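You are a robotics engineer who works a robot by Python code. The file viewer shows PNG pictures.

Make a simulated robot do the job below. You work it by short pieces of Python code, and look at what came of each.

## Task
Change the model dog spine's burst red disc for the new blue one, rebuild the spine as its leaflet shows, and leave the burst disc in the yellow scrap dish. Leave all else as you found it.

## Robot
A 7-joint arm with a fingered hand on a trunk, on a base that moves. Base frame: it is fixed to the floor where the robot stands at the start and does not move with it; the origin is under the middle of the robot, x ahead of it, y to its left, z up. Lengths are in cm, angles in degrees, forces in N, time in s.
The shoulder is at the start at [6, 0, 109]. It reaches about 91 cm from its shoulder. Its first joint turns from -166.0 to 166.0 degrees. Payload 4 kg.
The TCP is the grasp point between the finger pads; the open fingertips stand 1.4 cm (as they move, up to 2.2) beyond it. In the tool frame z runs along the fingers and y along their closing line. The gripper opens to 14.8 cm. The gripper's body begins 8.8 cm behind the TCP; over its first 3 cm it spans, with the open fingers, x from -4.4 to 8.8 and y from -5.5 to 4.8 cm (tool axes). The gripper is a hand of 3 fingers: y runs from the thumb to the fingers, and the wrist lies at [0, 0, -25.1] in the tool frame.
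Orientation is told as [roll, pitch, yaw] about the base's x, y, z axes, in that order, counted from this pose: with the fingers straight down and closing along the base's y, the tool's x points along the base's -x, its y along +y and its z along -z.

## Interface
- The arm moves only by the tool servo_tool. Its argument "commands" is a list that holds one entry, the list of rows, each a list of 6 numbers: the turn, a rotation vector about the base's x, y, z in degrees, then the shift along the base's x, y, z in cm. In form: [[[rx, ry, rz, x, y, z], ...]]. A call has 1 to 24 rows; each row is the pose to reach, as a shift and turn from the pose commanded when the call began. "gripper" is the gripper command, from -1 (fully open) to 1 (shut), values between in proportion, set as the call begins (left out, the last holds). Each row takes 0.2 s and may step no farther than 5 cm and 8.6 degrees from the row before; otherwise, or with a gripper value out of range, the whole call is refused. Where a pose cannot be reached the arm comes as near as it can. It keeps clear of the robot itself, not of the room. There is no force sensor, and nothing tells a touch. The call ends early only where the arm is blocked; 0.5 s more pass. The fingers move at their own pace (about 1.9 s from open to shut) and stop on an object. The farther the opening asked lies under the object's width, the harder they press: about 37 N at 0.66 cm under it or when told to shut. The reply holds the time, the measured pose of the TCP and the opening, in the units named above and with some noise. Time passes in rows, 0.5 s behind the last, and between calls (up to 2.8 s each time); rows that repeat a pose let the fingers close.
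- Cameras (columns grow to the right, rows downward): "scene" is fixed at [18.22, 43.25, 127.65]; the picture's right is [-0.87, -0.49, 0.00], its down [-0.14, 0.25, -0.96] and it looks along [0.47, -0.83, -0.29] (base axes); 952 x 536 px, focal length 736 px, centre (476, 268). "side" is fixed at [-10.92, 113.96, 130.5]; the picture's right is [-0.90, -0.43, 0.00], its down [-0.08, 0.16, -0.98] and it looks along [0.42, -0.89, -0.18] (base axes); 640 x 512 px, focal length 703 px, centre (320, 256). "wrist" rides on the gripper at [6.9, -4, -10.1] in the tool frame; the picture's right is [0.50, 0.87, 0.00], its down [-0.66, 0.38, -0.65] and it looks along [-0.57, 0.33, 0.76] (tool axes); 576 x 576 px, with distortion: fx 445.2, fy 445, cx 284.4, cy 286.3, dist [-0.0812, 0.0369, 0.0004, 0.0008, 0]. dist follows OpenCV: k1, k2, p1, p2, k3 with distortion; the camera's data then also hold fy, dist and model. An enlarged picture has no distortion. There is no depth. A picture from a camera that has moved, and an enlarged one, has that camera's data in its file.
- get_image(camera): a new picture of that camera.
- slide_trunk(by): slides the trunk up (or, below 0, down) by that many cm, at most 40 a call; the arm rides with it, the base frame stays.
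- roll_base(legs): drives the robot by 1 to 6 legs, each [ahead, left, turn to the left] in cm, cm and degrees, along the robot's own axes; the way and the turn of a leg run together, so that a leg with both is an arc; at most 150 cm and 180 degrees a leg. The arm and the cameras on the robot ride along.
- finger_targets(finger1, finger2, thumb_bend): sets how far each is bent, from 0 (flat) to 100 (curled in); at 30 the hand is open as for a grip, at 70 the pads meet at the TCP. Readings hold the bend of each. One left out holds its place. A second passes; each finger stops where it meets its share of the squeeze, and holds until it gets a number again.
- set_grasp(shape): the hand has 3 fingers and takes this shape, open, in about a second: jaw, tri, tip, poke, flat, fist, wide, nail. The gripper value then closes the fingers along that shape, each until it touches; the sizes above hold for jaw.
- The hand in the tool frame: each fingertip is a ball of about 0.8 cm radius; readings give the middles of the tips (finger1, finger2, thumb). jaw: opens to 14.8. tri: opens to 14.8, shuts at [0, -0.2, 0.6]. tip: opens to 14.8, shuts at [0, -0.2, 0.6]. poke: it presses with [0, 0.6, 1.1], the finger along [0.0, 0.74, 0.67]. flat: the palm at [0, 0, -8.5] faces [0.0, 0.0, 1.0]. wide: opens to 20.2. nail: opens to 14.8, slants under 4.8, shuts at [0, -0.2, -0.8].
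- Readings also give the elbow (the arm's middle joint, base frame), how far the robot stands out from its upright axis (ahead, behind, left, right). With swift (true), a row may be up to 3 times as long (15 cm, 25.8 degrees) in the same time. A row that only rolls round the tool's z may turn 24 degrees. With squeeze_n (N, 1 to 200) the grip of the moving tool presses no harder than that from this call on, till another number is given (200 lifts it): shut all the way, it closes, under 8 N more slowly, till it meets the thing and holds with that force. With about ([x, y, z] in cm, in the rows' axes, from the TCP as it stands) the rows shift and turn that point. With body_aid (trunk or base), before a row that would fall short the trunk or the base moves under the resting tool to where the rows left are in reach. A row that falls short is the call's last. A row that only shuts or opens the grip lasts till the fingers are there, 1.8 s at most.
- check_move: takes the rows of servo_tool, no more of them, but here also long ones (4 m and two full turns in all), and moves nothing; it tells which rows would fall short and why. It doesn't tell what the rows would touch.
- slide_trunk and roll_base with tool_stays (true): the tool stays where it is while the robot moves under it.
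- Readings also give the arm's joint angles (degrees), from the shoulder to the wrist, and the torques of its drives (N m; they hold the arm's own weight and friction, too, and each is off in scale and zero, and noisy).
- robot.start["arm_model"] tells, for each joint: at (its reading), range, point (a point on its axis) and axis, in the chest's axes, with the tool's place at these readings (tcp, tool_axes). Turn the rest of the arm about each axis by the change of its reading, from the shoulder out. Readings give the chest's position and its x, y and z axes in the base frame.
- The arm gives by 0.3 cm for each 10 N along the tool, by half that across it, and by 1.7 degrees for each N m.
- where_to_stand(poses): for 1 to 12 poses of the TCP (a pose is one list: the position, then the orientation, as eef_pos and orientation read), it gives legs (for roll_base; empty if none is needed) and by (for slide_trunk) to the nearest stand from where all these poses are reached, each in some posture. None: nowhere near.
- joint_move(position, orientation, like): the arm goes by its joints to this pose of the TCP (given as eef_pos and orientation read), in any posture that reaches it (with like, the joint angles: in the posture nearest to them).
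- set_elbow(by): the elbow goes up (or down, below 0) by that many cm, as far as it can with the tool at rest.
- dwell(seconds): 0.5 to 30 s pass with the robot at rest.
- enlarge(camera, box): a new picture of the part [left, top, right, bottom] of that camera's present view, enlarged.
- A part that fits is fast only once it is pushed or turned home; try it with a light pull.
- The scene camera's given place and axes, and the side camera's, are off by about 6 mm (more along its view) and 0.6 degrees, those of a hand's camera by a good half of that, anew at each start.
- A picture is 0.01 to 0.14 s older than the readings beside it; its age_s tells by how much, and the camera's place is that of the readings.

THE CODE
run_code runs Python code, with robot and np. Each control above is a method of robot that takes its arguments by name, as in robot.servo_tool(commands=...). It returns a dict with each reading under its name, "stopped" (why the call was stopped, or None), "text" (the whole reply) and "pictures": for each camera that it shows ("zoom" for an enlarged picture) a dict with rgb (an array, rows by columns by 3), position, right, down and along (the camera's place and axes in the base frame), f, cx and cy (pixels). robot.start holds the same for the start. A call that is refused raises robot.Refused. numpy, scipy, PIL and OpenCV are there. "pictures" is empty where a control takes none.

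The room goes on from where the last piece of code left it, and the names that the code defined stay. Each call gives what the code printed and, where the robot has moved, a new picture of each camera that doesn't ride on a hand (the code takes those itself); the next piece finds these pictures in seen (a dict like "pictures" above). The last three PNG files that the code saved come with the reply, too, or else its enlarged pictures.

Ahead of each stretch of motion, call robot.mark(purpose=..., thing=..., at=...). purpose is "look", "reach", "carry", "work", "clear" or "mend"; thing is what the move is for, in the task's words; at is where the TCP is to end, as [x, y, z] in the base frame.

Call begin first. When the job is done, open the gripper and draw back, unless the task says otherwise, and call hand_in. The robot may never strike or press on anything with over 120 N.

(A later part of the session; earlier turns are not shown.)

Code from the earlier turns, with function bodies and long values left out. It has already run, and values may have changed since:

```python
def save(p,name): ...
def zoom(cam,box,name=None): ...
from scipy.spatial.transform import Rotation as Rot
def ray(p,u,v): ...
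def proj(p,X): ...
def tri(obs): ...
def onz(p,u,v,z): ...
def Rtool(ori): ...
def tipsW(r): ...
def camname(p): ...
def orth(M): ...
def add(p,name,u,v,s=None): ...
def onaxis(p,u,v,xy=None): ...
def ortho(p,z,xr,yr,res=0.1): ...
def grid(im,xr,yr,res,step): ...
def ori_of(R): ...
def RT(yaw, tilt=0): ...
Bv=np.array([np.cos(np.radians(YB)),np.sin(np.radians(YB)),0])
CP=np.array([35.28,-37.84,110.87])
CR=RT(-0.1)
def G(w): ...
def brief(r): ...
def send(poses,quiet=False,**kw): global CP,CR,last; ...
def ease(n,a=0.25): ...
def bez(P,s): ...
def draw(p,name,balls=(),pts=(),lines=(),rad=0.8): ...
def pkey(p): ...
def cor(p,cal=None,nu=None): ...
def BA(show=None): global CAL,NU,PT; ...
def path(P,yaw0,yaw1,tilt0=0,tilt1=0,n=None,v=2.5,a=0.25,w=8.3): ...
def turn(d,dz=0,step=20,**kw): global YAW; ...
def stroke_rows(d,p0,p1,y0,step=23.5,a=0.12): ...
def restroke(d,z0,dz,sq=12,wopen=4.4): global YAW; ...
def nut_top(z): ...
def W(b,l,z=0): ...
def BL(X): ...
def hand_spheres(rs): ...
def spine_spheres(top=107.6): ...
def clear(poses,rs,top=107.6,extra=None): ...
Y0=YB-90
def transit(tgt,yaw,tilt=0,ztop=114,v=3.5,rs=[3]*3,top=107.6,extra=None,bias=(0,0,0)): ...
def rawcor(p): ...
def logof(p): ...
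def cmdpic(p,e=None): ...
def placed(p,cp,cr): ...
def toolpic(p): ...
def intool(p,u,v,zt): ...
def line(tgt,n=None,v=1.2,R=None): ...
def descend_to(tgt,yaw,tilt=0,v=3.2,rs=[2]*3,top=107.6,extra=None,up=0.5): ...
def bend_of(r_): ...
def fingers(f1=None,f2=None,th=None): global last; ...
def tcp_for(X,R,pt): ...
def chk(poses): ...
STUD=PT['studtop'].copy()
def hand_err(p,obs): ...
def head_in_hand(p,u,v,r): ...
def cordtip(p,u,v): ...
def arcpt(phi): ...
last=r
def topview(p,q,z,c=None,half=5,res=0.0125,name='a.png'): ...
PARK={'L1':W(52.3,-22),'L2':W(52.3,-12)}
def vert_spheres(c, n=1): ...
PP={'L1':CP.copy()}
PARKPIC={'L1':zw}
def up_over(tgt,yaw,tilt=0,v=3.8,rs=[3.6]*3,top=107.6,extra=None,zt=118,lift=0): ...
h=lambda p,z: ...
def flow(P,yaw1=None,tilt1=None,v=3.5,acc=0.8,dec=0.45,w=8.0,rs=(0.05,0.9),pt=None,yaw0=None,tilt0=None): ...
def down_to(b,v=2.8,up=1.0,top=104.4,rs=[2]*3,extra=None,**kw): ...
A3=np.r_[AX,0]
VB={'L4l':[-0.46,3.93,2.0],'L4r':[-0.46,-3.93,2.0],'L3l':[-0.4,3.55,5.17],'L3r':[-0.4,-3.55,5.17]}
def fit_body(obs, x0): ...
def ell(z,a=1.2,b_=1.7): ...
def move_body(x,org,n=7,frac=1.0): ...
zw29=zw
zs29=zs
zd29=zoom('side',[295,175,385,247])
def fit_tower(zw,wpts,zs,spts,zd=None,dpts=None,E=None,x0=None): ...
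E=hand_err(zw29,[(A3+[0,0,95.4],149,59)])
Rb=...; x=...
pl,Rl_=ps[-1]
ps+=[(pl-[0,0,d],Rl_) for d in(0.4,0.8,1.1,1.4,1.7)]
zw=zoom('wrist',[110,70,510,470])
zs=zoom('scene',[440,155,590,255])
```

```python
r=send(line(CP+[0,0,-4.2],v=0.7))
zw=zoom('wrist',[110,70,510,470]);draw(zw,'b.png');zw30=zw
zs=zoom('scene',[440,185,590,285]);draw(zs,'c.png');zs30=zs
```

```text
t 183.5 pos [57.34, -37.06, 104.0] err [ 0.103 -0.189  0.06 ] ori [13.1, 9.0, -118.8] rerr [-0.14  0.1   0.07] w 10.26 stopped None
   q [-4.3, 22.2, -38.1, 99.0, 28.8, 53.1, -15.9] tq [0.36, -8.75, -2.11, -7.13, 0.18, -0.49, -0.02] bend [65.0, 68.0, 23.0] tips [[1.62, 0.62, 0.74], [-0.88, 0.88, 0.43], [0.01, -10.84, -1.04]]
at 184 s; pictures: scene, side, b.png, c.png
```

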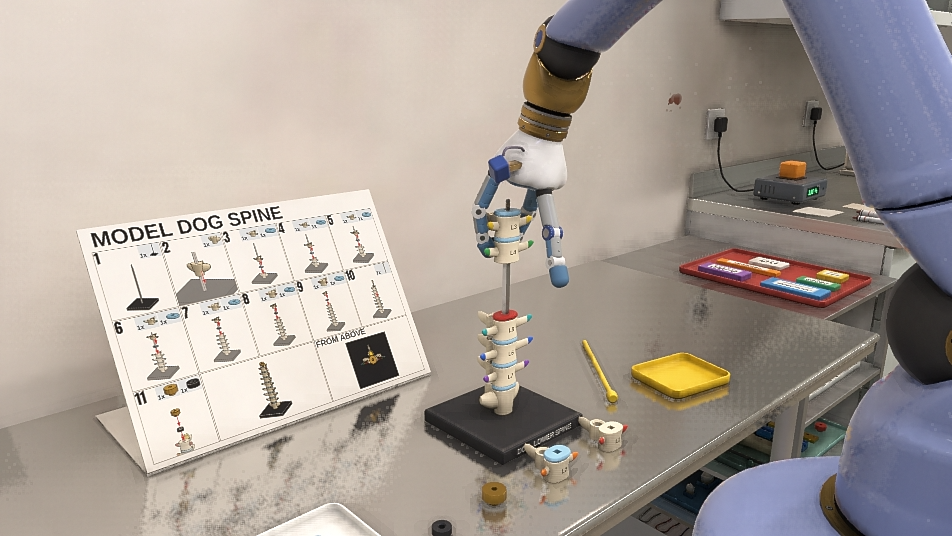

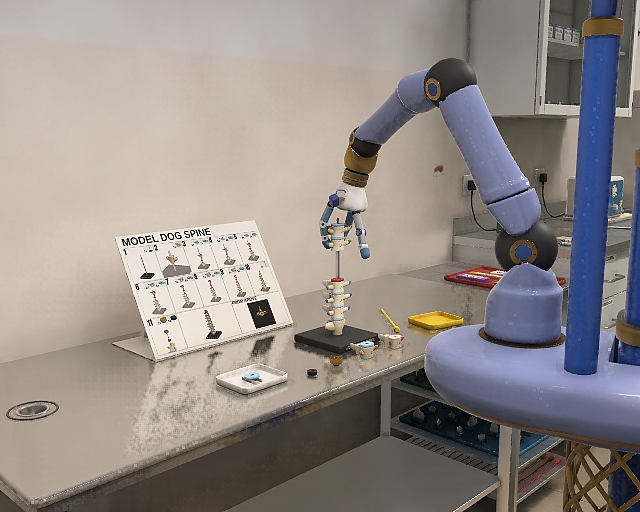

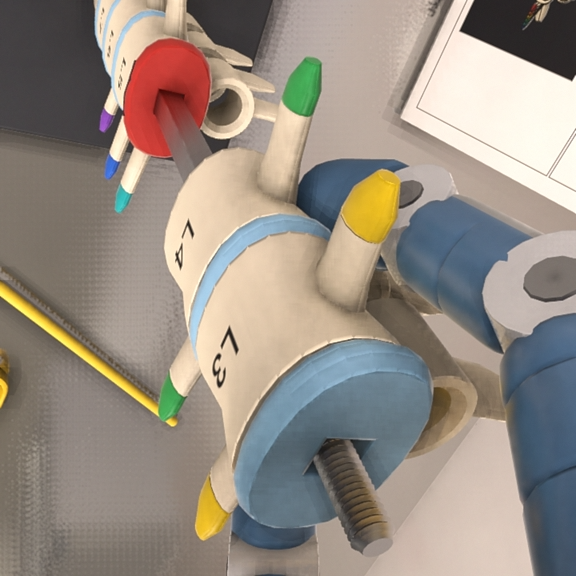

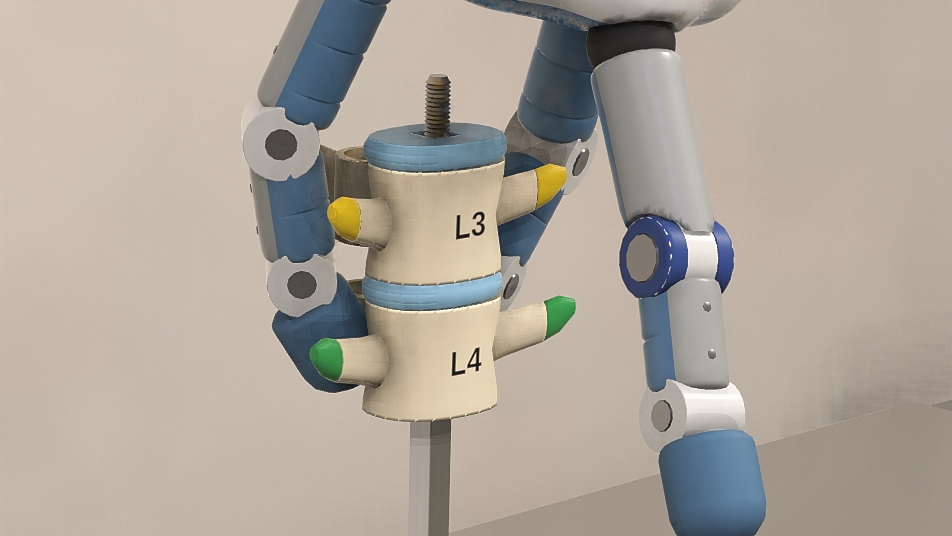

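```python
E=hand_err(zw30,[(A3+[0,0,95.4],170,103),(STUD,377,547)]);print('E',BL(E))
T=np.array(last['fingertips']);m0=(T[0]+T[1])/2
Pn=CP+E+CR@m0;print('pinch now',BL(Pn-A3))
Pt=A3+1.45*Bv+[0,0,Pn[2]];m1=np.array([0,0.88,0.6]);R1=RT(Y0)
rv=Rot.from_matrix(R1@CR.T).as_rotvec()
ps=[(CP.copy(),CR)]*2
for s in ease(9,0.3):
    R=Rot.from_rotvec(rv*s).as_matrix()@CR
    ps.append((Pn+(Pt-Pn)*s-R@(m0+(m1-m0)*s)-E,R))
print(BL(ps[-1][0]+E-A3))
r=send(ps,squeeze_n=11);YAW=Y0;TILT=0
zw=zoom('wrist',[110,70,510,470]);draw(zw,'b.png');zw31=zw
zs=zoom('scene',[440,185,590,285]);draw(zs,'c.png',balls=tipsW(r)[:2]+[-0.08,-0.18,0.06]);zs31=zs
```

```text
E [ 0.044 -0.298  0.058]
pinch now [  1.489  -0.289 103.663]
[  0.57   -0.    104.263]
t 186.0 pos [57.62, -36.52, 104.23] err [ 0.199 -0.175  0.025] ori [0.0, 0.0, -108.6] rerr [ 0.  0. -0.] w 10.57 stopped None
   q [-4.9, 32.6, -39.3, 82.3, 20.9, 72.6, -17.7] tq [-1.07, -11.05, -1.12, -6.9, 0.59, 0.65, -0.08] bend [65.0, 66.0, 18.0] tips [[1.45, 0.7, 0.58], [-1.19, 1.04, 0.65], [-0.04, -11.1, -1.24]]
at 186 s; pictures: scene, side, b.png, c.png
```

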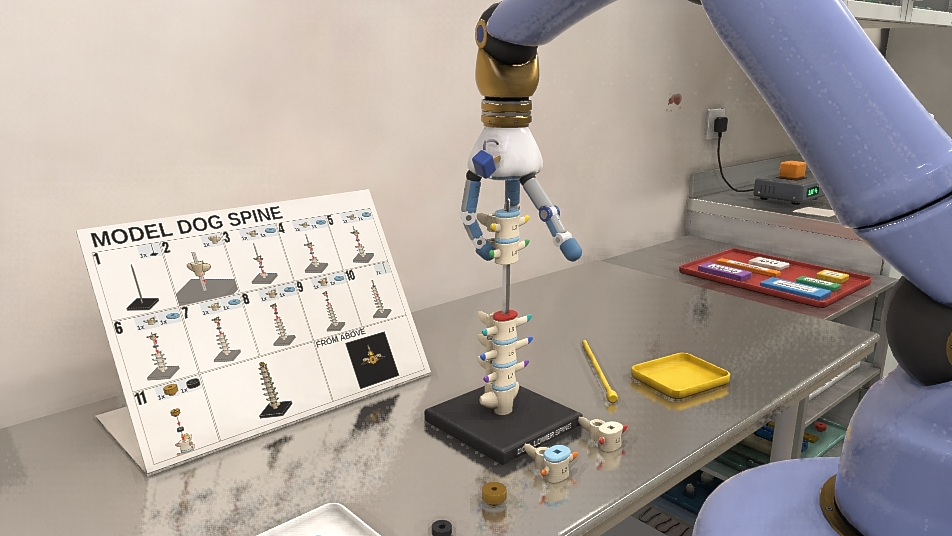

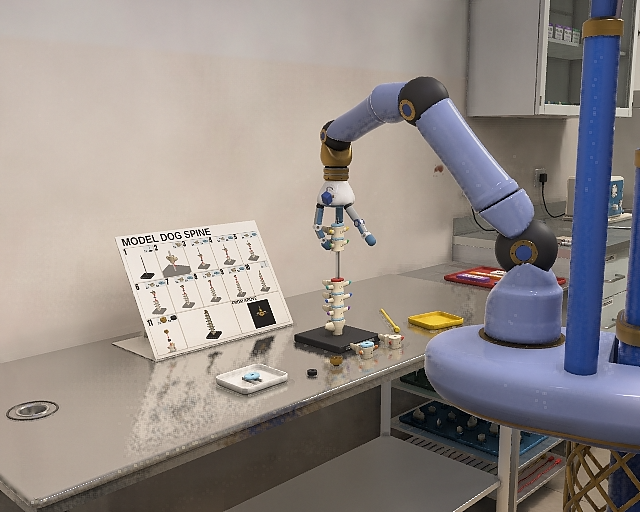

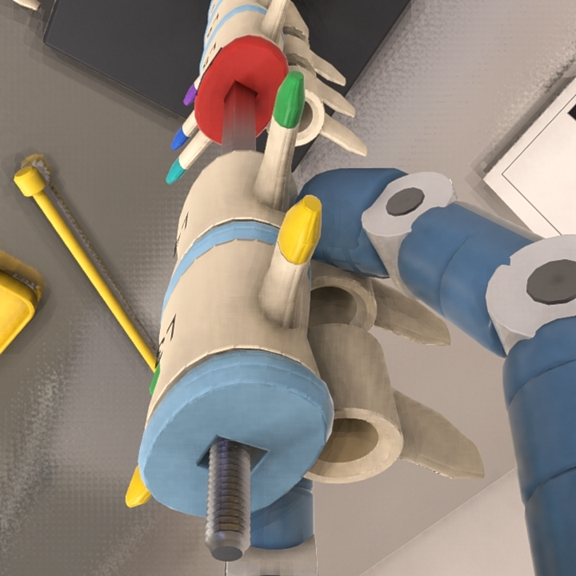

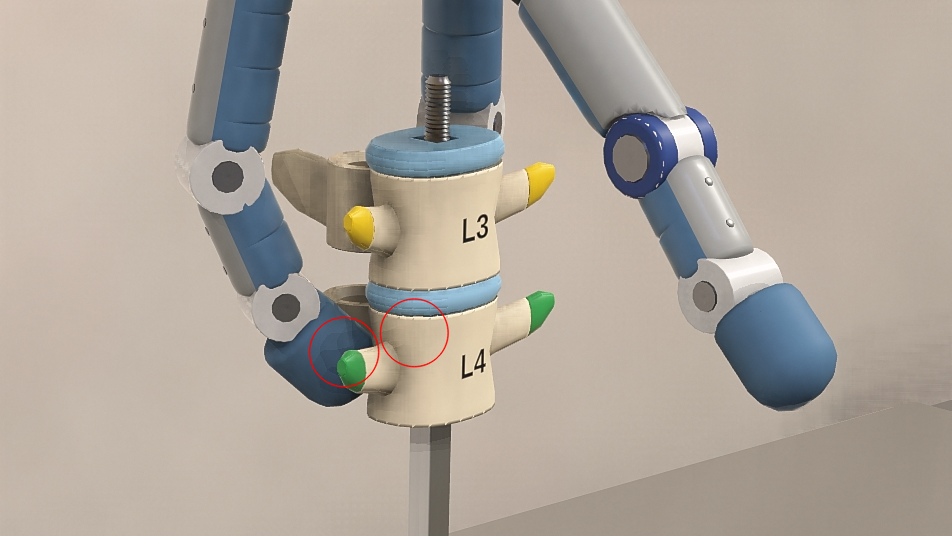

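```python
r=send(line(CP+W(0.05,-0.08,0),n=1),squeeze_n=20,quiet=True)
r=fingers(th=62)
for i in range(4):
    if last['fingertips'][2][1]>-2.75: break
    r=robot.dwell(seconds=1.0);last=r;brief(r)
zw=zoom('wrist',[110,70,510,470]);draw(zw,'b.png');zw32=zw
zs=zoom('scene',[440,185,590,285]);draw(zs,'c.png');zs32=zs
```

```text
t 187.6 pos [57.59, -36.49, 104.22] err [ 0.148 -0.053  0.015] ori [0.0, 0.0, -108.5] rerr [0.  0.  0.1] w 3.74 stopped None
   q [-4.9, 32.5, -39.2, 82.4, 20.9, 72.5, -17.8] tq [-0.98, -10.83, -1.45, -5.99, 0.4, 0.71, -0.06] bend [66.0, 66.0, 62.0] tips [[1.32, 0.72, 0.59], [-1.19, 1.04, 0.65], [-0.03, -4.4, 1.42]]
t 188.6 pos [57.59, -36.49, 104.22] err [ 0.148 -0.053  0.015] ori [0.1, 0.1, -108.5] rerr [ 0.06 -0.13  0.1 ] w 3.51 stopped None
   q [-4.9, 32.5, -39.2, 82.4, 20.9, 72.5, -17.8] tq [-1.05, -10.57, -1.44, -6.3, 0.44, 0.8, -0.04] bend [66.0, 66.0, 63.0] tips [[1.32, 0.72, 0.59], [-1.19, 1.04, 0.65], [0.02, -4.0, 1.39]]
t 189.6 pos [57.59, -36.49, 104.22] err [ 0.148 -0.053  0.015] ori [0.1, 0.1, -108.5] rerr [ 0.06 -0.13  0.1 ] w 3.51 stopped None
   q [-4.9, 32.5, -39.2, 82.4, 20.9, 72.5, -17.8] tq [-0.99, -10.52, -1.56, -6.42, 0.46, 0.76, -0.05] bend [66.0, 66.0, 63.0] tips [[1.32, 0.72, 0.59], [-1.19, 1.04, 0.65], [0.02, -4.0, 1.39]]
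t 190.6 pos [57.59, -36.49, 104.21] err [ 0.148 -0.053  0.005] ori [0.1, 0.1, -108.5] rerr [ 0.06 -0.13  0.1 ] w 3.51 stopped None
   q [-4.9, 32.5, -39.2, 82.4, 20.9, 72.5, -17.8] tq [-0.93, -10.38, -1.57, -6.26, 0.45, 0.78, -0.06] bend [66.0, 66.0, 63.0] tips [[1.32, 0.72, 0.59], [-1.19, 1.04, 0.65], [0.02, -4.0, 1.39]]
t 191.6 pos [57.59, -36.49, 104.21] err [ 0.148 -0.053  0.005] ori [0.1, 0.1, -108.5] rerr [ 0.06 -0.13  0.1 ] w 3.51 stopped None
   q [-4.9, 32.5, -39.2, 82.4, 20.9, 72.5, -17.8] tq [-1.06, -10.6, -1.62, -6.26, 0.44, 0.78, -0.06] bend [66.0, 66.0, 63.0] tips [[1.32, 0.72, 0.59], [-1.19, 1.04, 0.65], [0.02, -4.0, 1.39]]
at 192 s; pictures: scene, side, b.png, c.png
```

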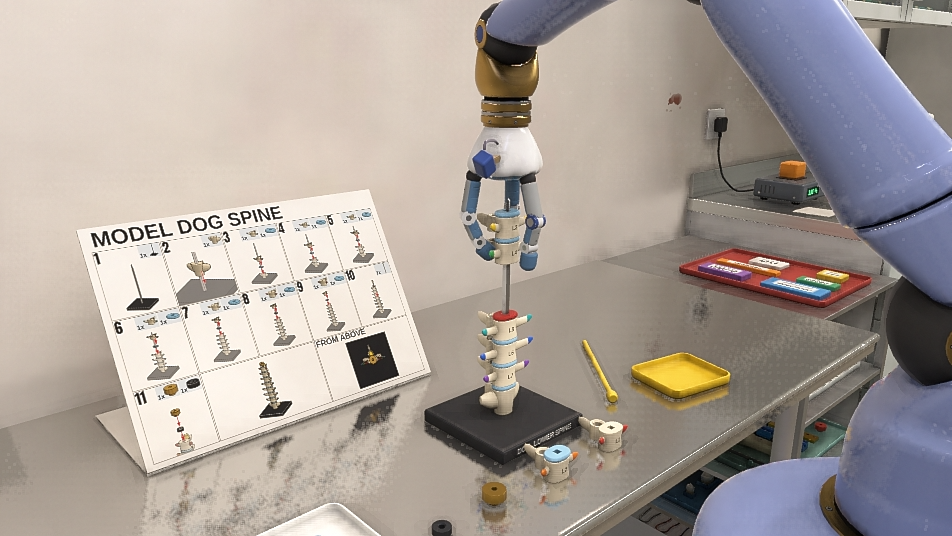

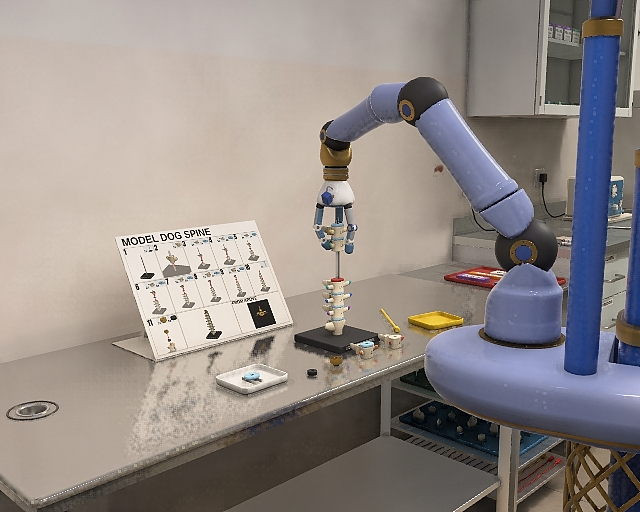

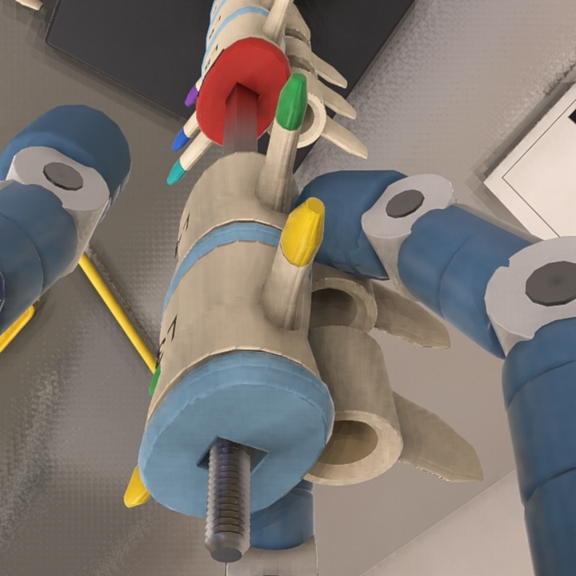

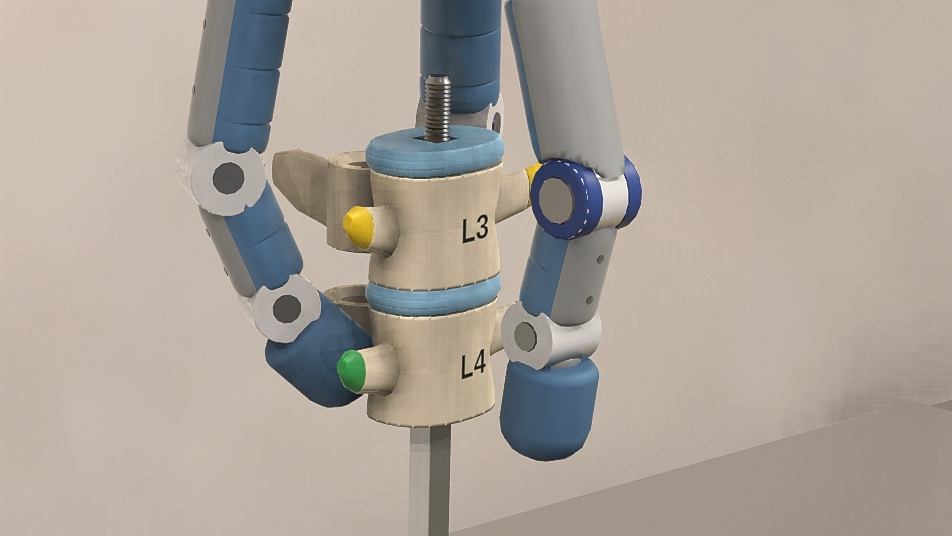

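```python
r=fingers(th=63)
zs=zoom('scene',[440,185,590,285]);draw(zs,'c.png');zs32=zs
```

```text
t 192.8 pos [57.35, -36.62, 104.25] err [-0.092 -0.183  0.045] ori [0.1, 0.1, -108.5] rerr [ 0.06 -0.13  0.1 ] w 1.9 stopped None
   q [-5.0, 32.4, -39.2, 82.7, 20.9, 72.4, -17.8] tq [-1.52, -11.04, -1.68, -8.05, 0.73, -0.92, -0.08] bend [65.0, 66.0, 63.0] tips [[1.33, 0.82, 0.62], [-1.21, 1.06, 0.57], [0.02, -2.32, 0.72]]
at 193 s; pictures: scene, side, c.png
```

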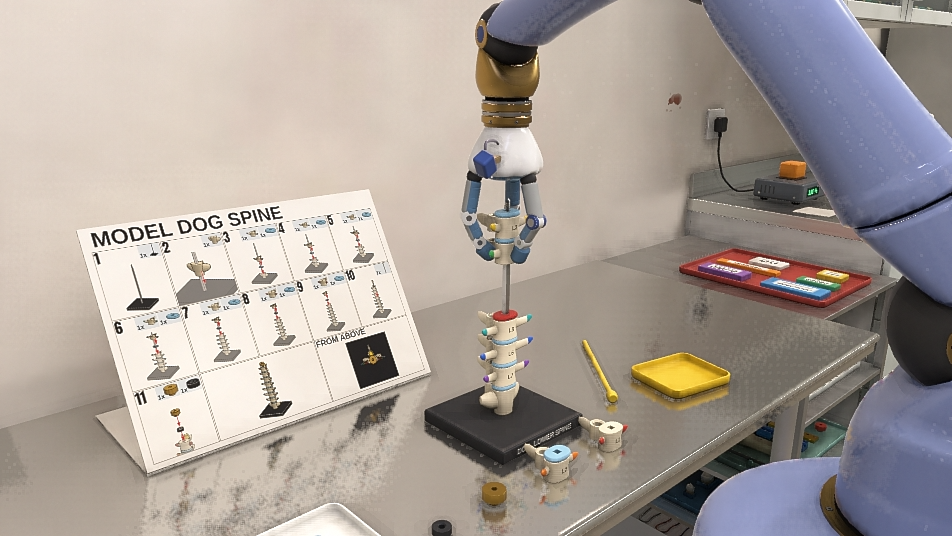

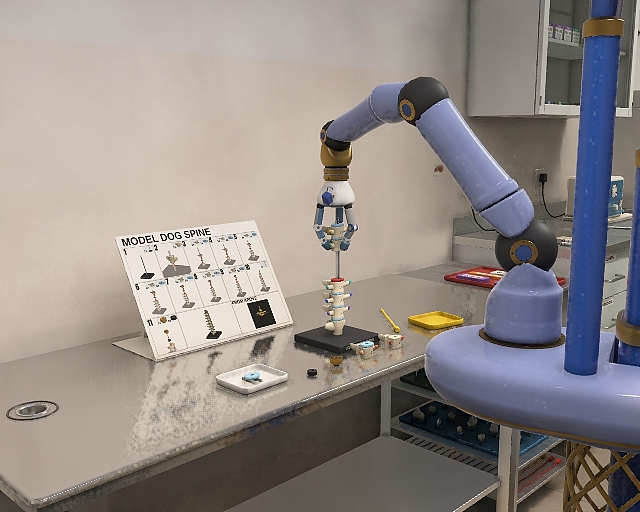

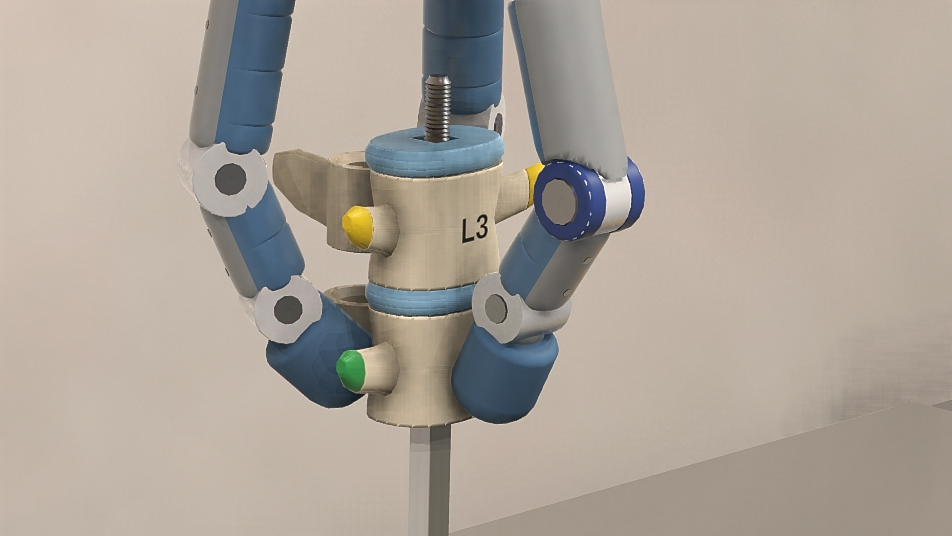

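```python
PARK['L4']=W(66,1)
robot.mark(purpose='carry',thing='vertebra L4, with L3 and their discs on it',at=list(PARK['L4']+[0,0,82]))
p1=CP+W(-0.13,-0.12,0)
r=send([(p1,CR)]+[(p1+[0,0,7.2*s],CR) for s in ease(9,0.3)])
zw=zoom('wrist',[110,70,510,470]);draw(zw,'b.png');zw33=zw
zs=zoom('scene',[440,135,590,235]);draw(zs,'c.png');zs33=zs
```

```text
t 195.3 pos [57.44, -36.62, 111.52] err [ 0.159 -0.111  0.115] ori [0.1, 0.1, -108.5] rerr [ 0.06 -0.13  0.1 ] w 1.91 stopped None
   q [-3.5, 30.0, -39.6, 72.6, 18.8, 83.8, -15.9] tq [-0.02, -10.39, -2.26, -7.26, 0.03, 0.13, -0.01] bend [65.0, 66.0, 63.0] tips [[1.48, 0.84, 0.69], [-1.19, 1.24, 0.6], [0.02, -2.21, 0.61]]
at 195 s; pictures: scene, side, b.png, c.png
```

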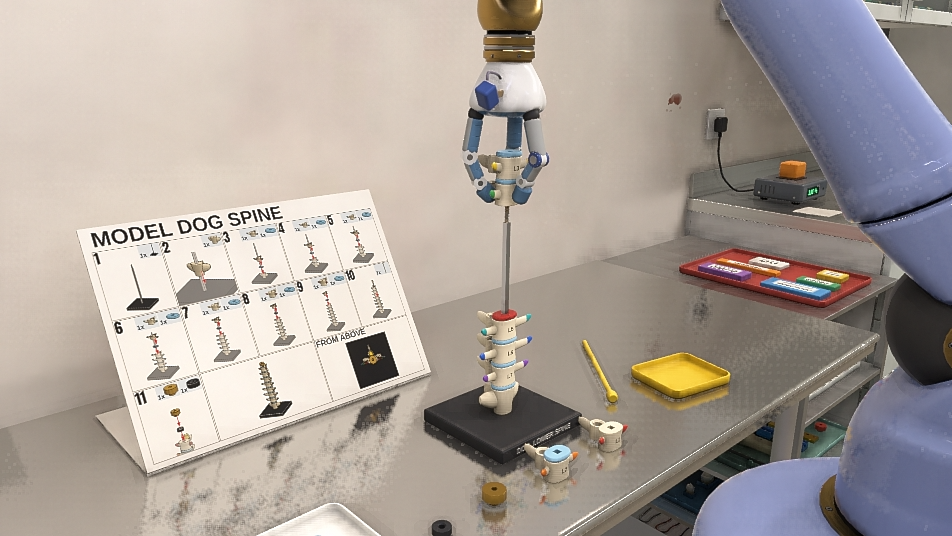

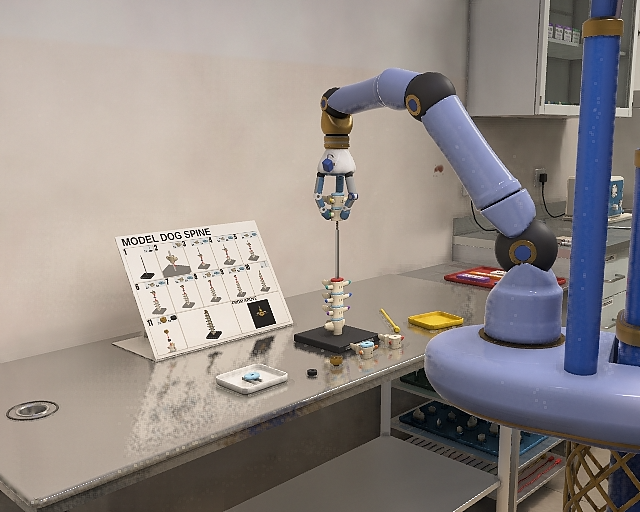

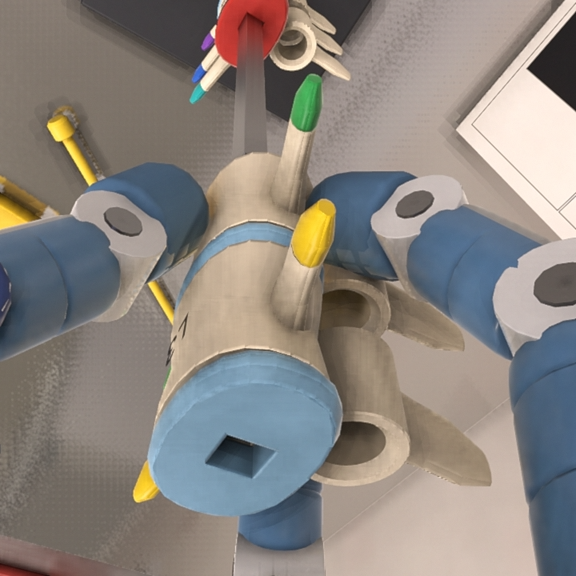

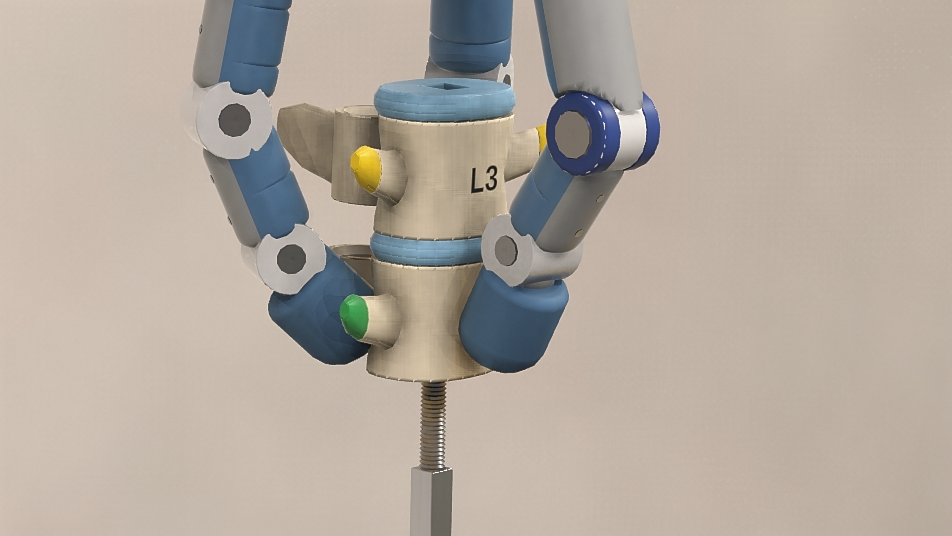

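```python
PARK['L4']=W(64,1)
a=CP.copy();b=PARK['L4']+[0,0,82.0]
ps=flow([a,a+[0,0,3.5],a+[0,0,4.5],h(a+(b-a)*0.6,a[2]+4),h(b,a[2]+2),h(b,98),h(b,86),b],v=2.6,acc=0.4,dec=0.3)
print(len(ps));clear(ps,[2]*3,top=94.8,extra=vert_spheres(np.array([0,-0.5,0.6])));print([BL(p-A3).round(1) for p,R in ps[:7]])
r=send(ps)
zw=zoom('wrist',[110,70,510,470]);draw(zw,'b.png')
zs=zoom('scene',[300,400,480,520]);draw(zs,'c.png')
```

```text
24
clear spine [-0.8  0.1  1.2  2.3  3.5  4.3  5.2  6.2  7.   7.6  8.5  9.1  9.3  8.3  7.7  7.   6.6  6.8  6.7  6.9  6.7  6.7  6.8  6.8] min over table -0.5
[array([  0.4,   0.1, 111.9]), array([  0.4,   0.2, 112.8]), array([  0.4,   0.8, 113.8]), array([  0.2,   2.2, 114.4]), array([ -0. ,   4.2, 114.4]), array([ -0.3,   6.5, 113.8]), array([ -0.5,   8.7, 112.7])]
t 200.5 pos [61.09, -19.6, 81.9] err [ 0.114 -0.134 -0.1  ] ori [0.0, 0.1, -108.5] rerr [ 0.09 -0.03  0.1 ] w 1.9 stopped None
   q [-17.3, 50.2, -27.1, 92.9, 30.2, 44.4, -5.0] tq [0.04, -13.15, -2.63, -5.05, 0.04, -0.01, -0.06] bend [64.0, 65.0, 64.0] tips [[1.47, 1.0, 0.7], [-1.13, 1.41, 0.69], [-0.02, -2.15, 0.57]]
at 200 s; pictures: scene, side, b.png, c.png
```

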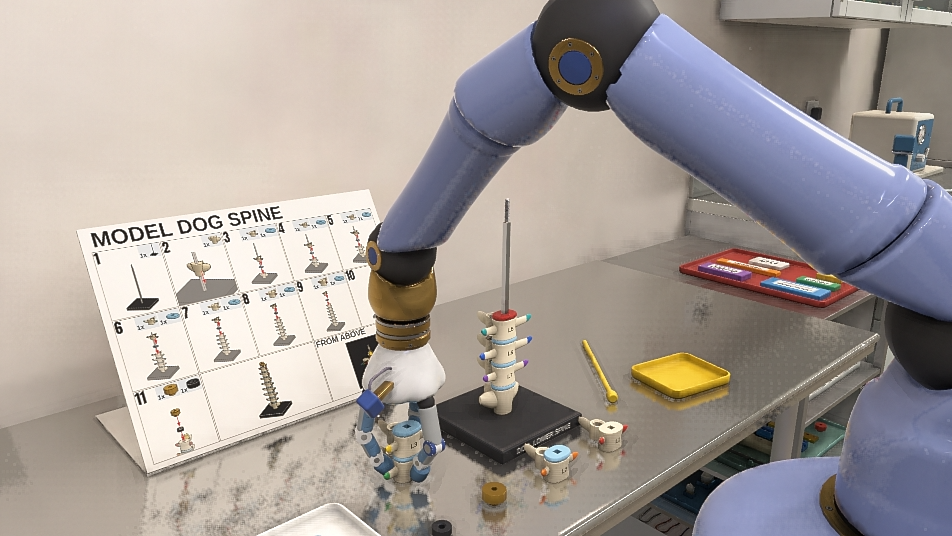

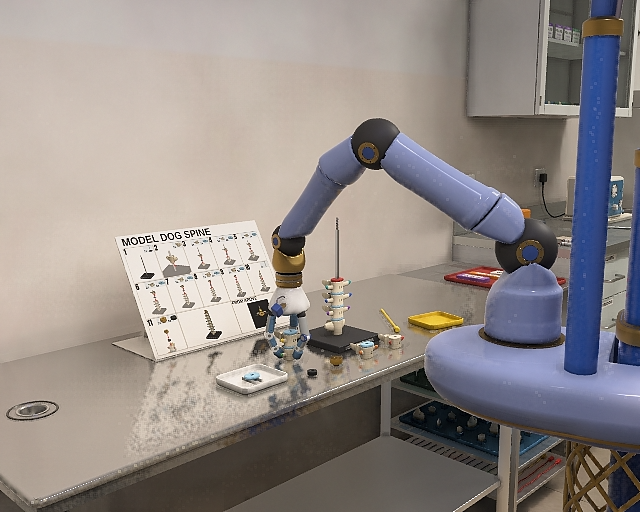

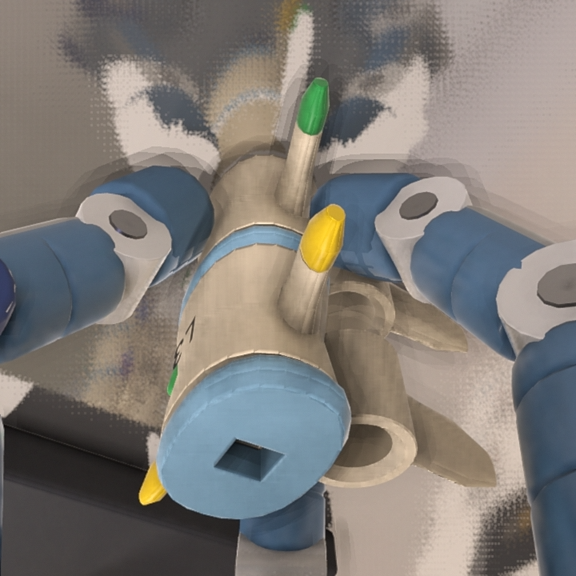

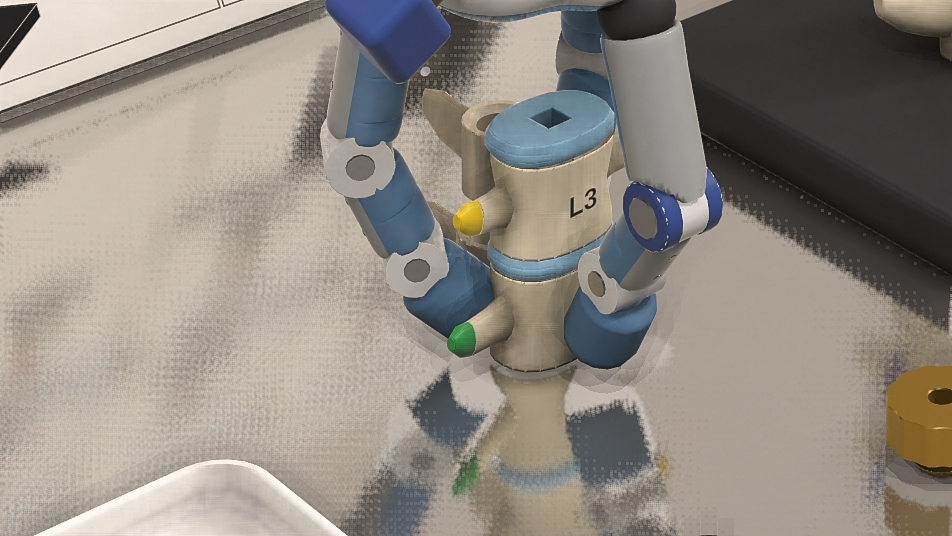

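```python
r=send([(CP+[0,0,-0.17],CR)])
robot.mark(purpose='clear',thing='vertebra L4, with L3 and their discs on it',at=list(CP+[0,0,8]))
r=send([(CP.copy(),CR)],gripper=G(5.8),squeeze_n=10);print(r['shape'])
PP['L4']=CP.copy()
zw=zoom('wrist',[110,70,510,470]);draw(zw,'b.png');PARKPIC['L4']=zw
zs=zoom('scene',[300,400,480,520]);draw(zs,'c.png')
```

```text
t 200.9 pos [61.0, -19.51, 81.92] err [ 0.024 -0.044  0.09 ] ori [0.0, 0.1, -108.5] rerr [ 0.09 -0.03  0.1 ] w 1.9 stopped None
   q [-17.3, 50.3, -27.0, 93.0, 30.3, 44.2, -5.1] tq [0.39, -12.99, -2.48, -4.67, 0.06, -0.01, -0.07] bend [64.0, 65.0, 64.0] tips [[1.47, 1.0, 0.7], [-1.13, 1.41, 0.69], [-0.02, -2.15, 0.57]]
t 202.3 pos [60.98, -19.52, 81.92] err [ 0.004 -0.054  0.09 ] ori [0.0, 0.1, -108.5] rerr [ 0.09 -0.03  0.1 ] w 5.71 stopped None
   q [-17.3, 50.3, -27.0, 93.1, 30.3, 44.1, -5.1] tq [0.08, -12.54, -2.57, -5.19, -0.01, 0.09, -0.03] bend [54.0, 55.0, 55.0] tips [[3.18, 1.92, 0.61], [-3.09, 1.88, 0.59], [0.06, -3.71, 0.66]]
jaw
at 202 s; pictures: scene, side, b.png, c.png
```

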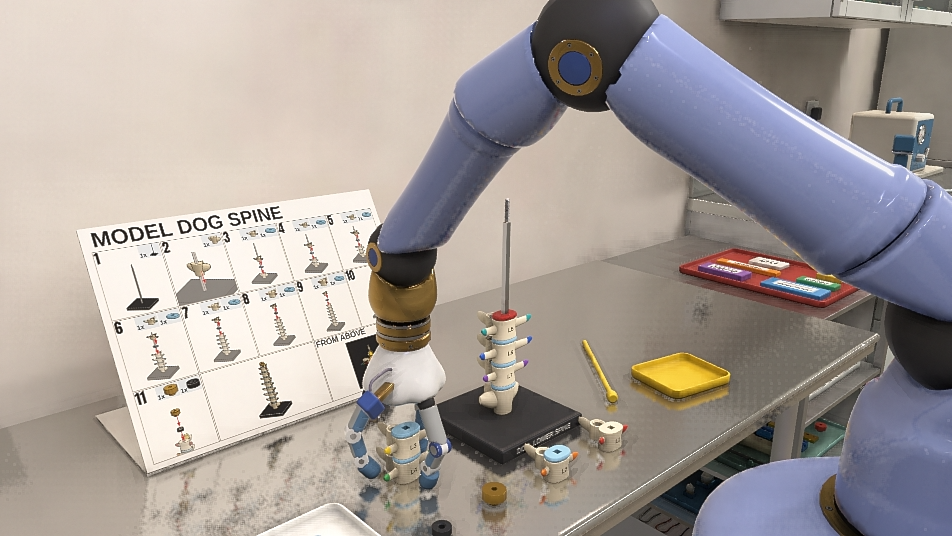

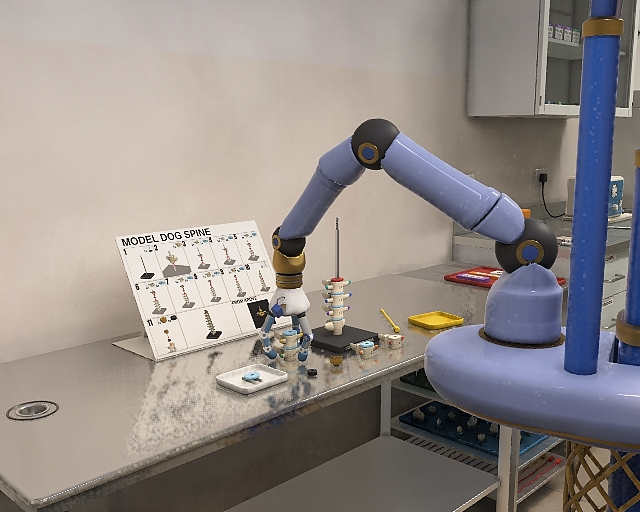

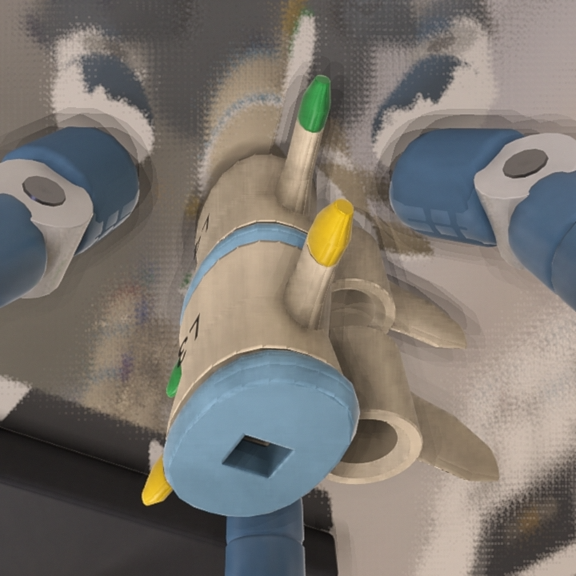

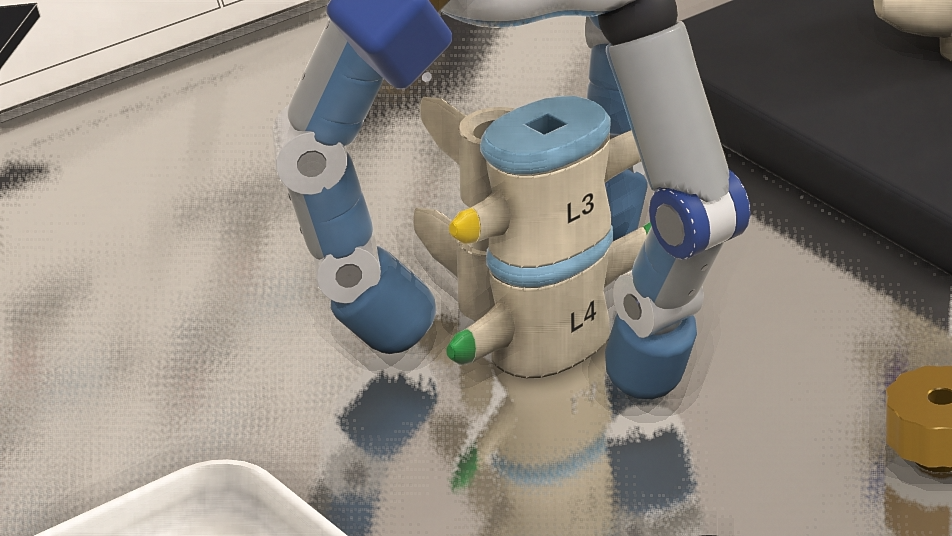

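```python
zs_rod=zoom('scene',[440,185,600,345]);print(onaxis(zs_rod,*proj(cor(zs_rod),STUD)));draw(zs_rod,'a.png',pts=[STUD,A3+[0,0,107.28],A3+[0,0,95.4]])
TD=30;RD=RT(Y0,TD);PIND=np.array([0,1.47,0.6])
GD=A3+[0,0,95.28]
ED=np.array([-0.02,-0.28,0.06])
hv=tcp_for(GD+[0,0,2.2],RD,PIND)-ED
a=CP.copy()
ps=flow([a,h(a,92),h(a,101),W(55,-6,102),hv+W(-13,0,3),hv+W(-6,0,2),hv+W(-1,0,1),hv],Y0,TD,v=3.2,rs=(0.25,0.8))
print(len(ps));clear(ps,[3.7]*3,top=94.8);print([BL(p).round(0) for p,R in ps[:9]])
dn=tcp_for(GD,RD,PIND);clear([(dn,RD)],[3.7]*3,top=94.8);chk(ps)
```

```text
(np.float64(110.22), -0.0)
17
clear spine [6.3 6.3 6.2 6.  5.6 5.3 5.2 5.6 5.7 5.4 5.2 4.2 3.  2.1 1.7 1.6 1.6] min over table 1.01
[array([64.,  1., 83.]), array([64.,  1., 84.]), array([64.,  1., 86.]), array([64.,  1., 89.]), array([63.,  0., 92.]), array([62., -1., 95.]), array([61., -2., 97.]), array([59., -5., 99.]), array([ 58.,  -7., 100.])]
clear spine [0.5] min over table 11.74
every row is in reach
fingertips at the last pose, as now bent (base frame): [[58.3, -33.3, 97.6], [56.3, -39.3, 97.6], [52.7, -34.8, 94.8]]
at 202 s; pictures: scene, side, a.png
```

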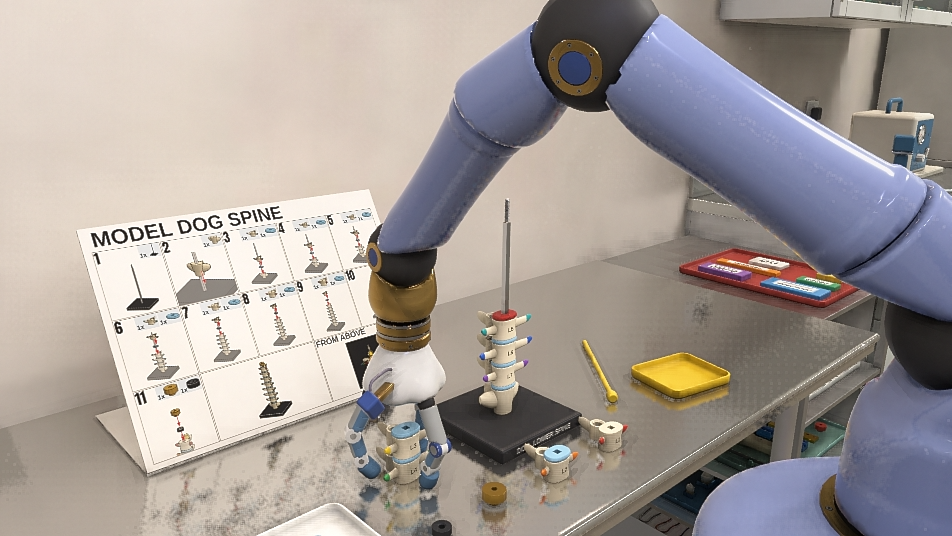

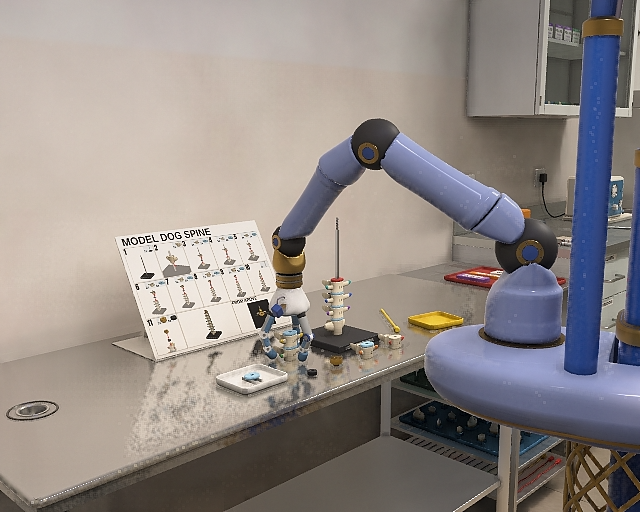

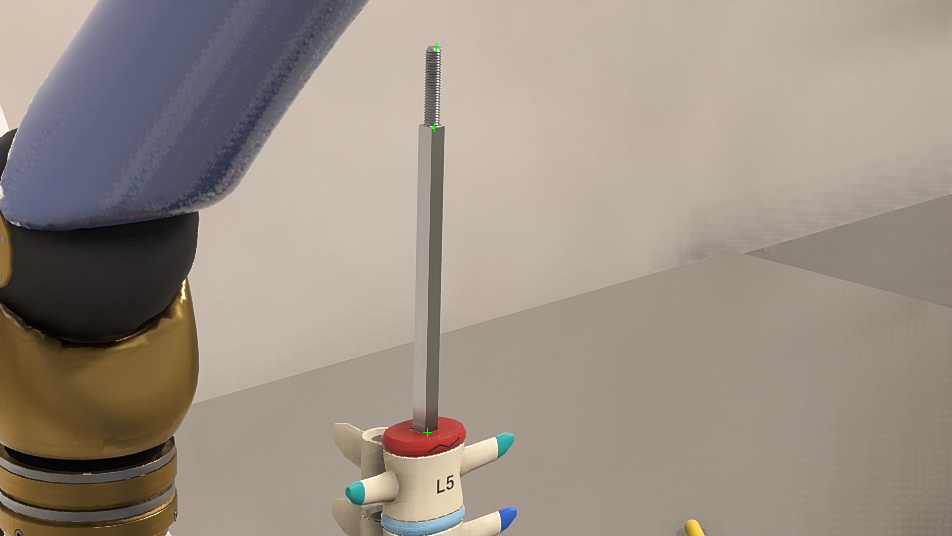

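```python
import inspect
print(CP, YAW, TILT)
print(len(ps)); 
for p,R in ps: print(np.round(p,2), np.round(ori_of(R),1))
print(hv, GD, ED, PIND, TD)
```

```text
[ 60.976 -19.466  81.83 ] -108.6 0
17
[ 60.98 -19.47  82.51] [   0.     0.  -108.6]
[ 60.97 -19.47  83.95] [   0.     0.  -108.6]
[ 60.9  -19.5   86.13] [   0.     0.  -108.6]
[ 60.61 -19.62  89.02] [   0.     0.  -108.6]
[ 59.89 -19.95  92.02] [   0.9    0.  -108.6]
[ 58.62 -20.61  94.76] [   4.7    0.  -108.6]
[ 56.8 -21.7  97. ] [   9.5    0.  -108.6]
[ 54.64 -23.24  98.61] [  14.8    0.  -108.6]
[ 52.45 -25.2   99.58] [  20.2    0.  -108.6]
[ 50.57 -27.62  99.96] [  25.     0.  -108.6]
[ 49.68 -30.38  99.77] [  28.8   -0.  -108.6]
[ 50.38 -32.69  99.21] [  30.     0.  -108.6]
[ 51.84 -34.08  98.64] [  30.     0.  -108.6]
[ 53.24 -34.86  98.17] [  30.     0.  -108.6]
[ 54.33 -35.32  97.78] [  30.     0.  -108.6]
[ 55.04 -35.57  97.44] [  30.     0.  -108.6]
[ 55.36 -35.68  97.2 ] [  30.     0.  -108.6]
[ 55.356 -35.678  97.205] [ 56.827 -36.46   95.28 ] [-0.02 -0.28  0.06] [0.   1.47 0.6 ] 30
at 202 s; pictures: none, as the robot has not moved
```

```python
p=robot.get_image(camera='scene')['pictures']['scene'];save(p,'s.png')
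uv=proj(cor(p),GD);print(uv)
z=zoom('scene',[int(uv[0]-60),int(uv[1]-90),int(uv[0]+60),int(uv[1]+30)],'z.png')
p2=robot.get_image(camera='side')['pictures']['side'];uv=proj(cor(p2),GD);print(uv)
z2=zoom('side',[int(uv[0]-50),int(uv[1]-70),int(uv[0]+50),int(uv[1]+30)],'z2.png')
print(last['text'])
```

```text
[505.457 314.855]
[337.572 279.561]
time_s: 202.3
eef_pos: [60.98, -19.52, 81.92]
orientation: [0.0, 0.1, -108.5]
gripper_width: 5.71
shape: jaw
bend: [54.0, 55.0, 55.0]
fingertips: [[3.18, 1.92, 0.61], [-3.09, 1.88, 0.59], [0.06, -3.71, 0.66]]
joint angles: [-17.3, 50.3, -27.0, 93.1, 30.3, 44.1, -5.1]
joint torques: [0.08, -12.54, -2.57, -5.19, -0.01, 0.09, -0.03]
elbow: [37.46, -11.83, 127.81]
joints allow a turn about the tool's z of: [200.0, -230.0]
trunk travel left (down, up): [-52.5, 6.5]
robot x, y, heading: [4.12, -18.2, -0.0]
stands out: [62.7, 32.8, 31.9, 31.0]
chest position: [4.36, -18.18, 108.96]
chest axes: [[1.0, 0.0, -0.0001], [0.0, 1.0, -0.0001], [0.0001, 0.0001, 1.0]]
at 202 s; pictures: s.png, z.png, z2.png
```

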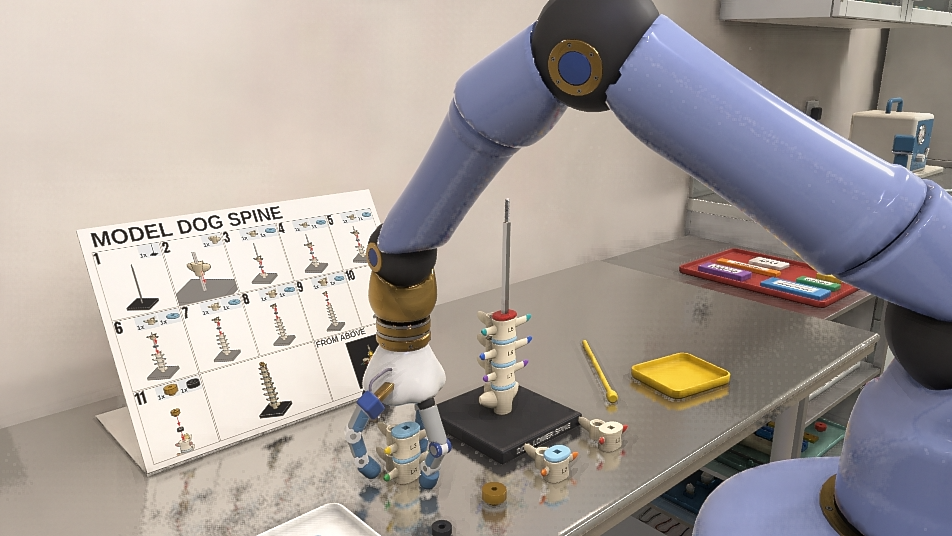

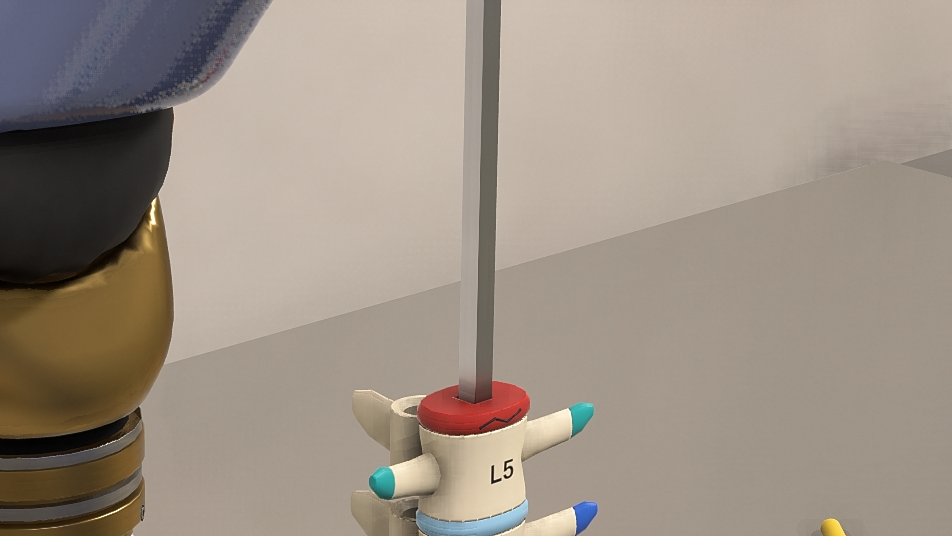

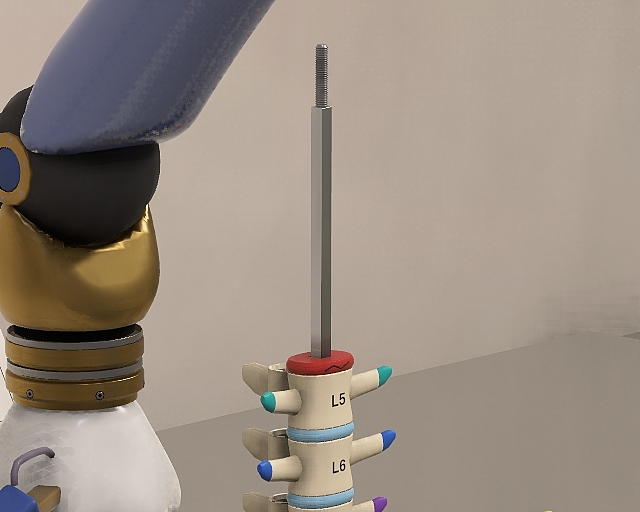

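```python
robot.mark(purpose='reach',thing='burst red disc',at=[float(x) for x in np.round(hv-[0,0,2.2],2)])
r=send(ps);TILT=30
zw=zoom('wrist',[150,110,430,390],'zw.png')
uv=proj(cor(r['pictures']['scene']) if 'scene' in r['pictures'] else cor(seen['scene']),GD)
zs=zoom('scene',[int(uv[0]-70),int(uv[1]-50),int(uv[0]+70),int(uv[1]+29)],'zs.png')
w=robot.get_image(camera='wrist')['pictures']['wrist'];save(w,'w.png')
```

```text
t 206.0 pos [55.44, -35.72, 97.31] err [ 0.084 -0.042  0.105] ori [29.6, -0.1, -108.3] rerr [0.03 0.41 0.3 ] w 5.69 stopped None
   q [-7.3, 16.4, -33.2, 124.2, 43.0, 16.1, -43.2] tq [0.34, -7.8, -1.18, -5.81, 0.17, -0.58, -0.05] bend [54.0, 54.0, 55.0] tips [[3.18, 1.92, 0.61], [-3.09, 1.88, 0.59], [0.06, -3.71, 0.66]]
at 206 s; pictures: scene, side, zw.png, zs.png, w.png
```

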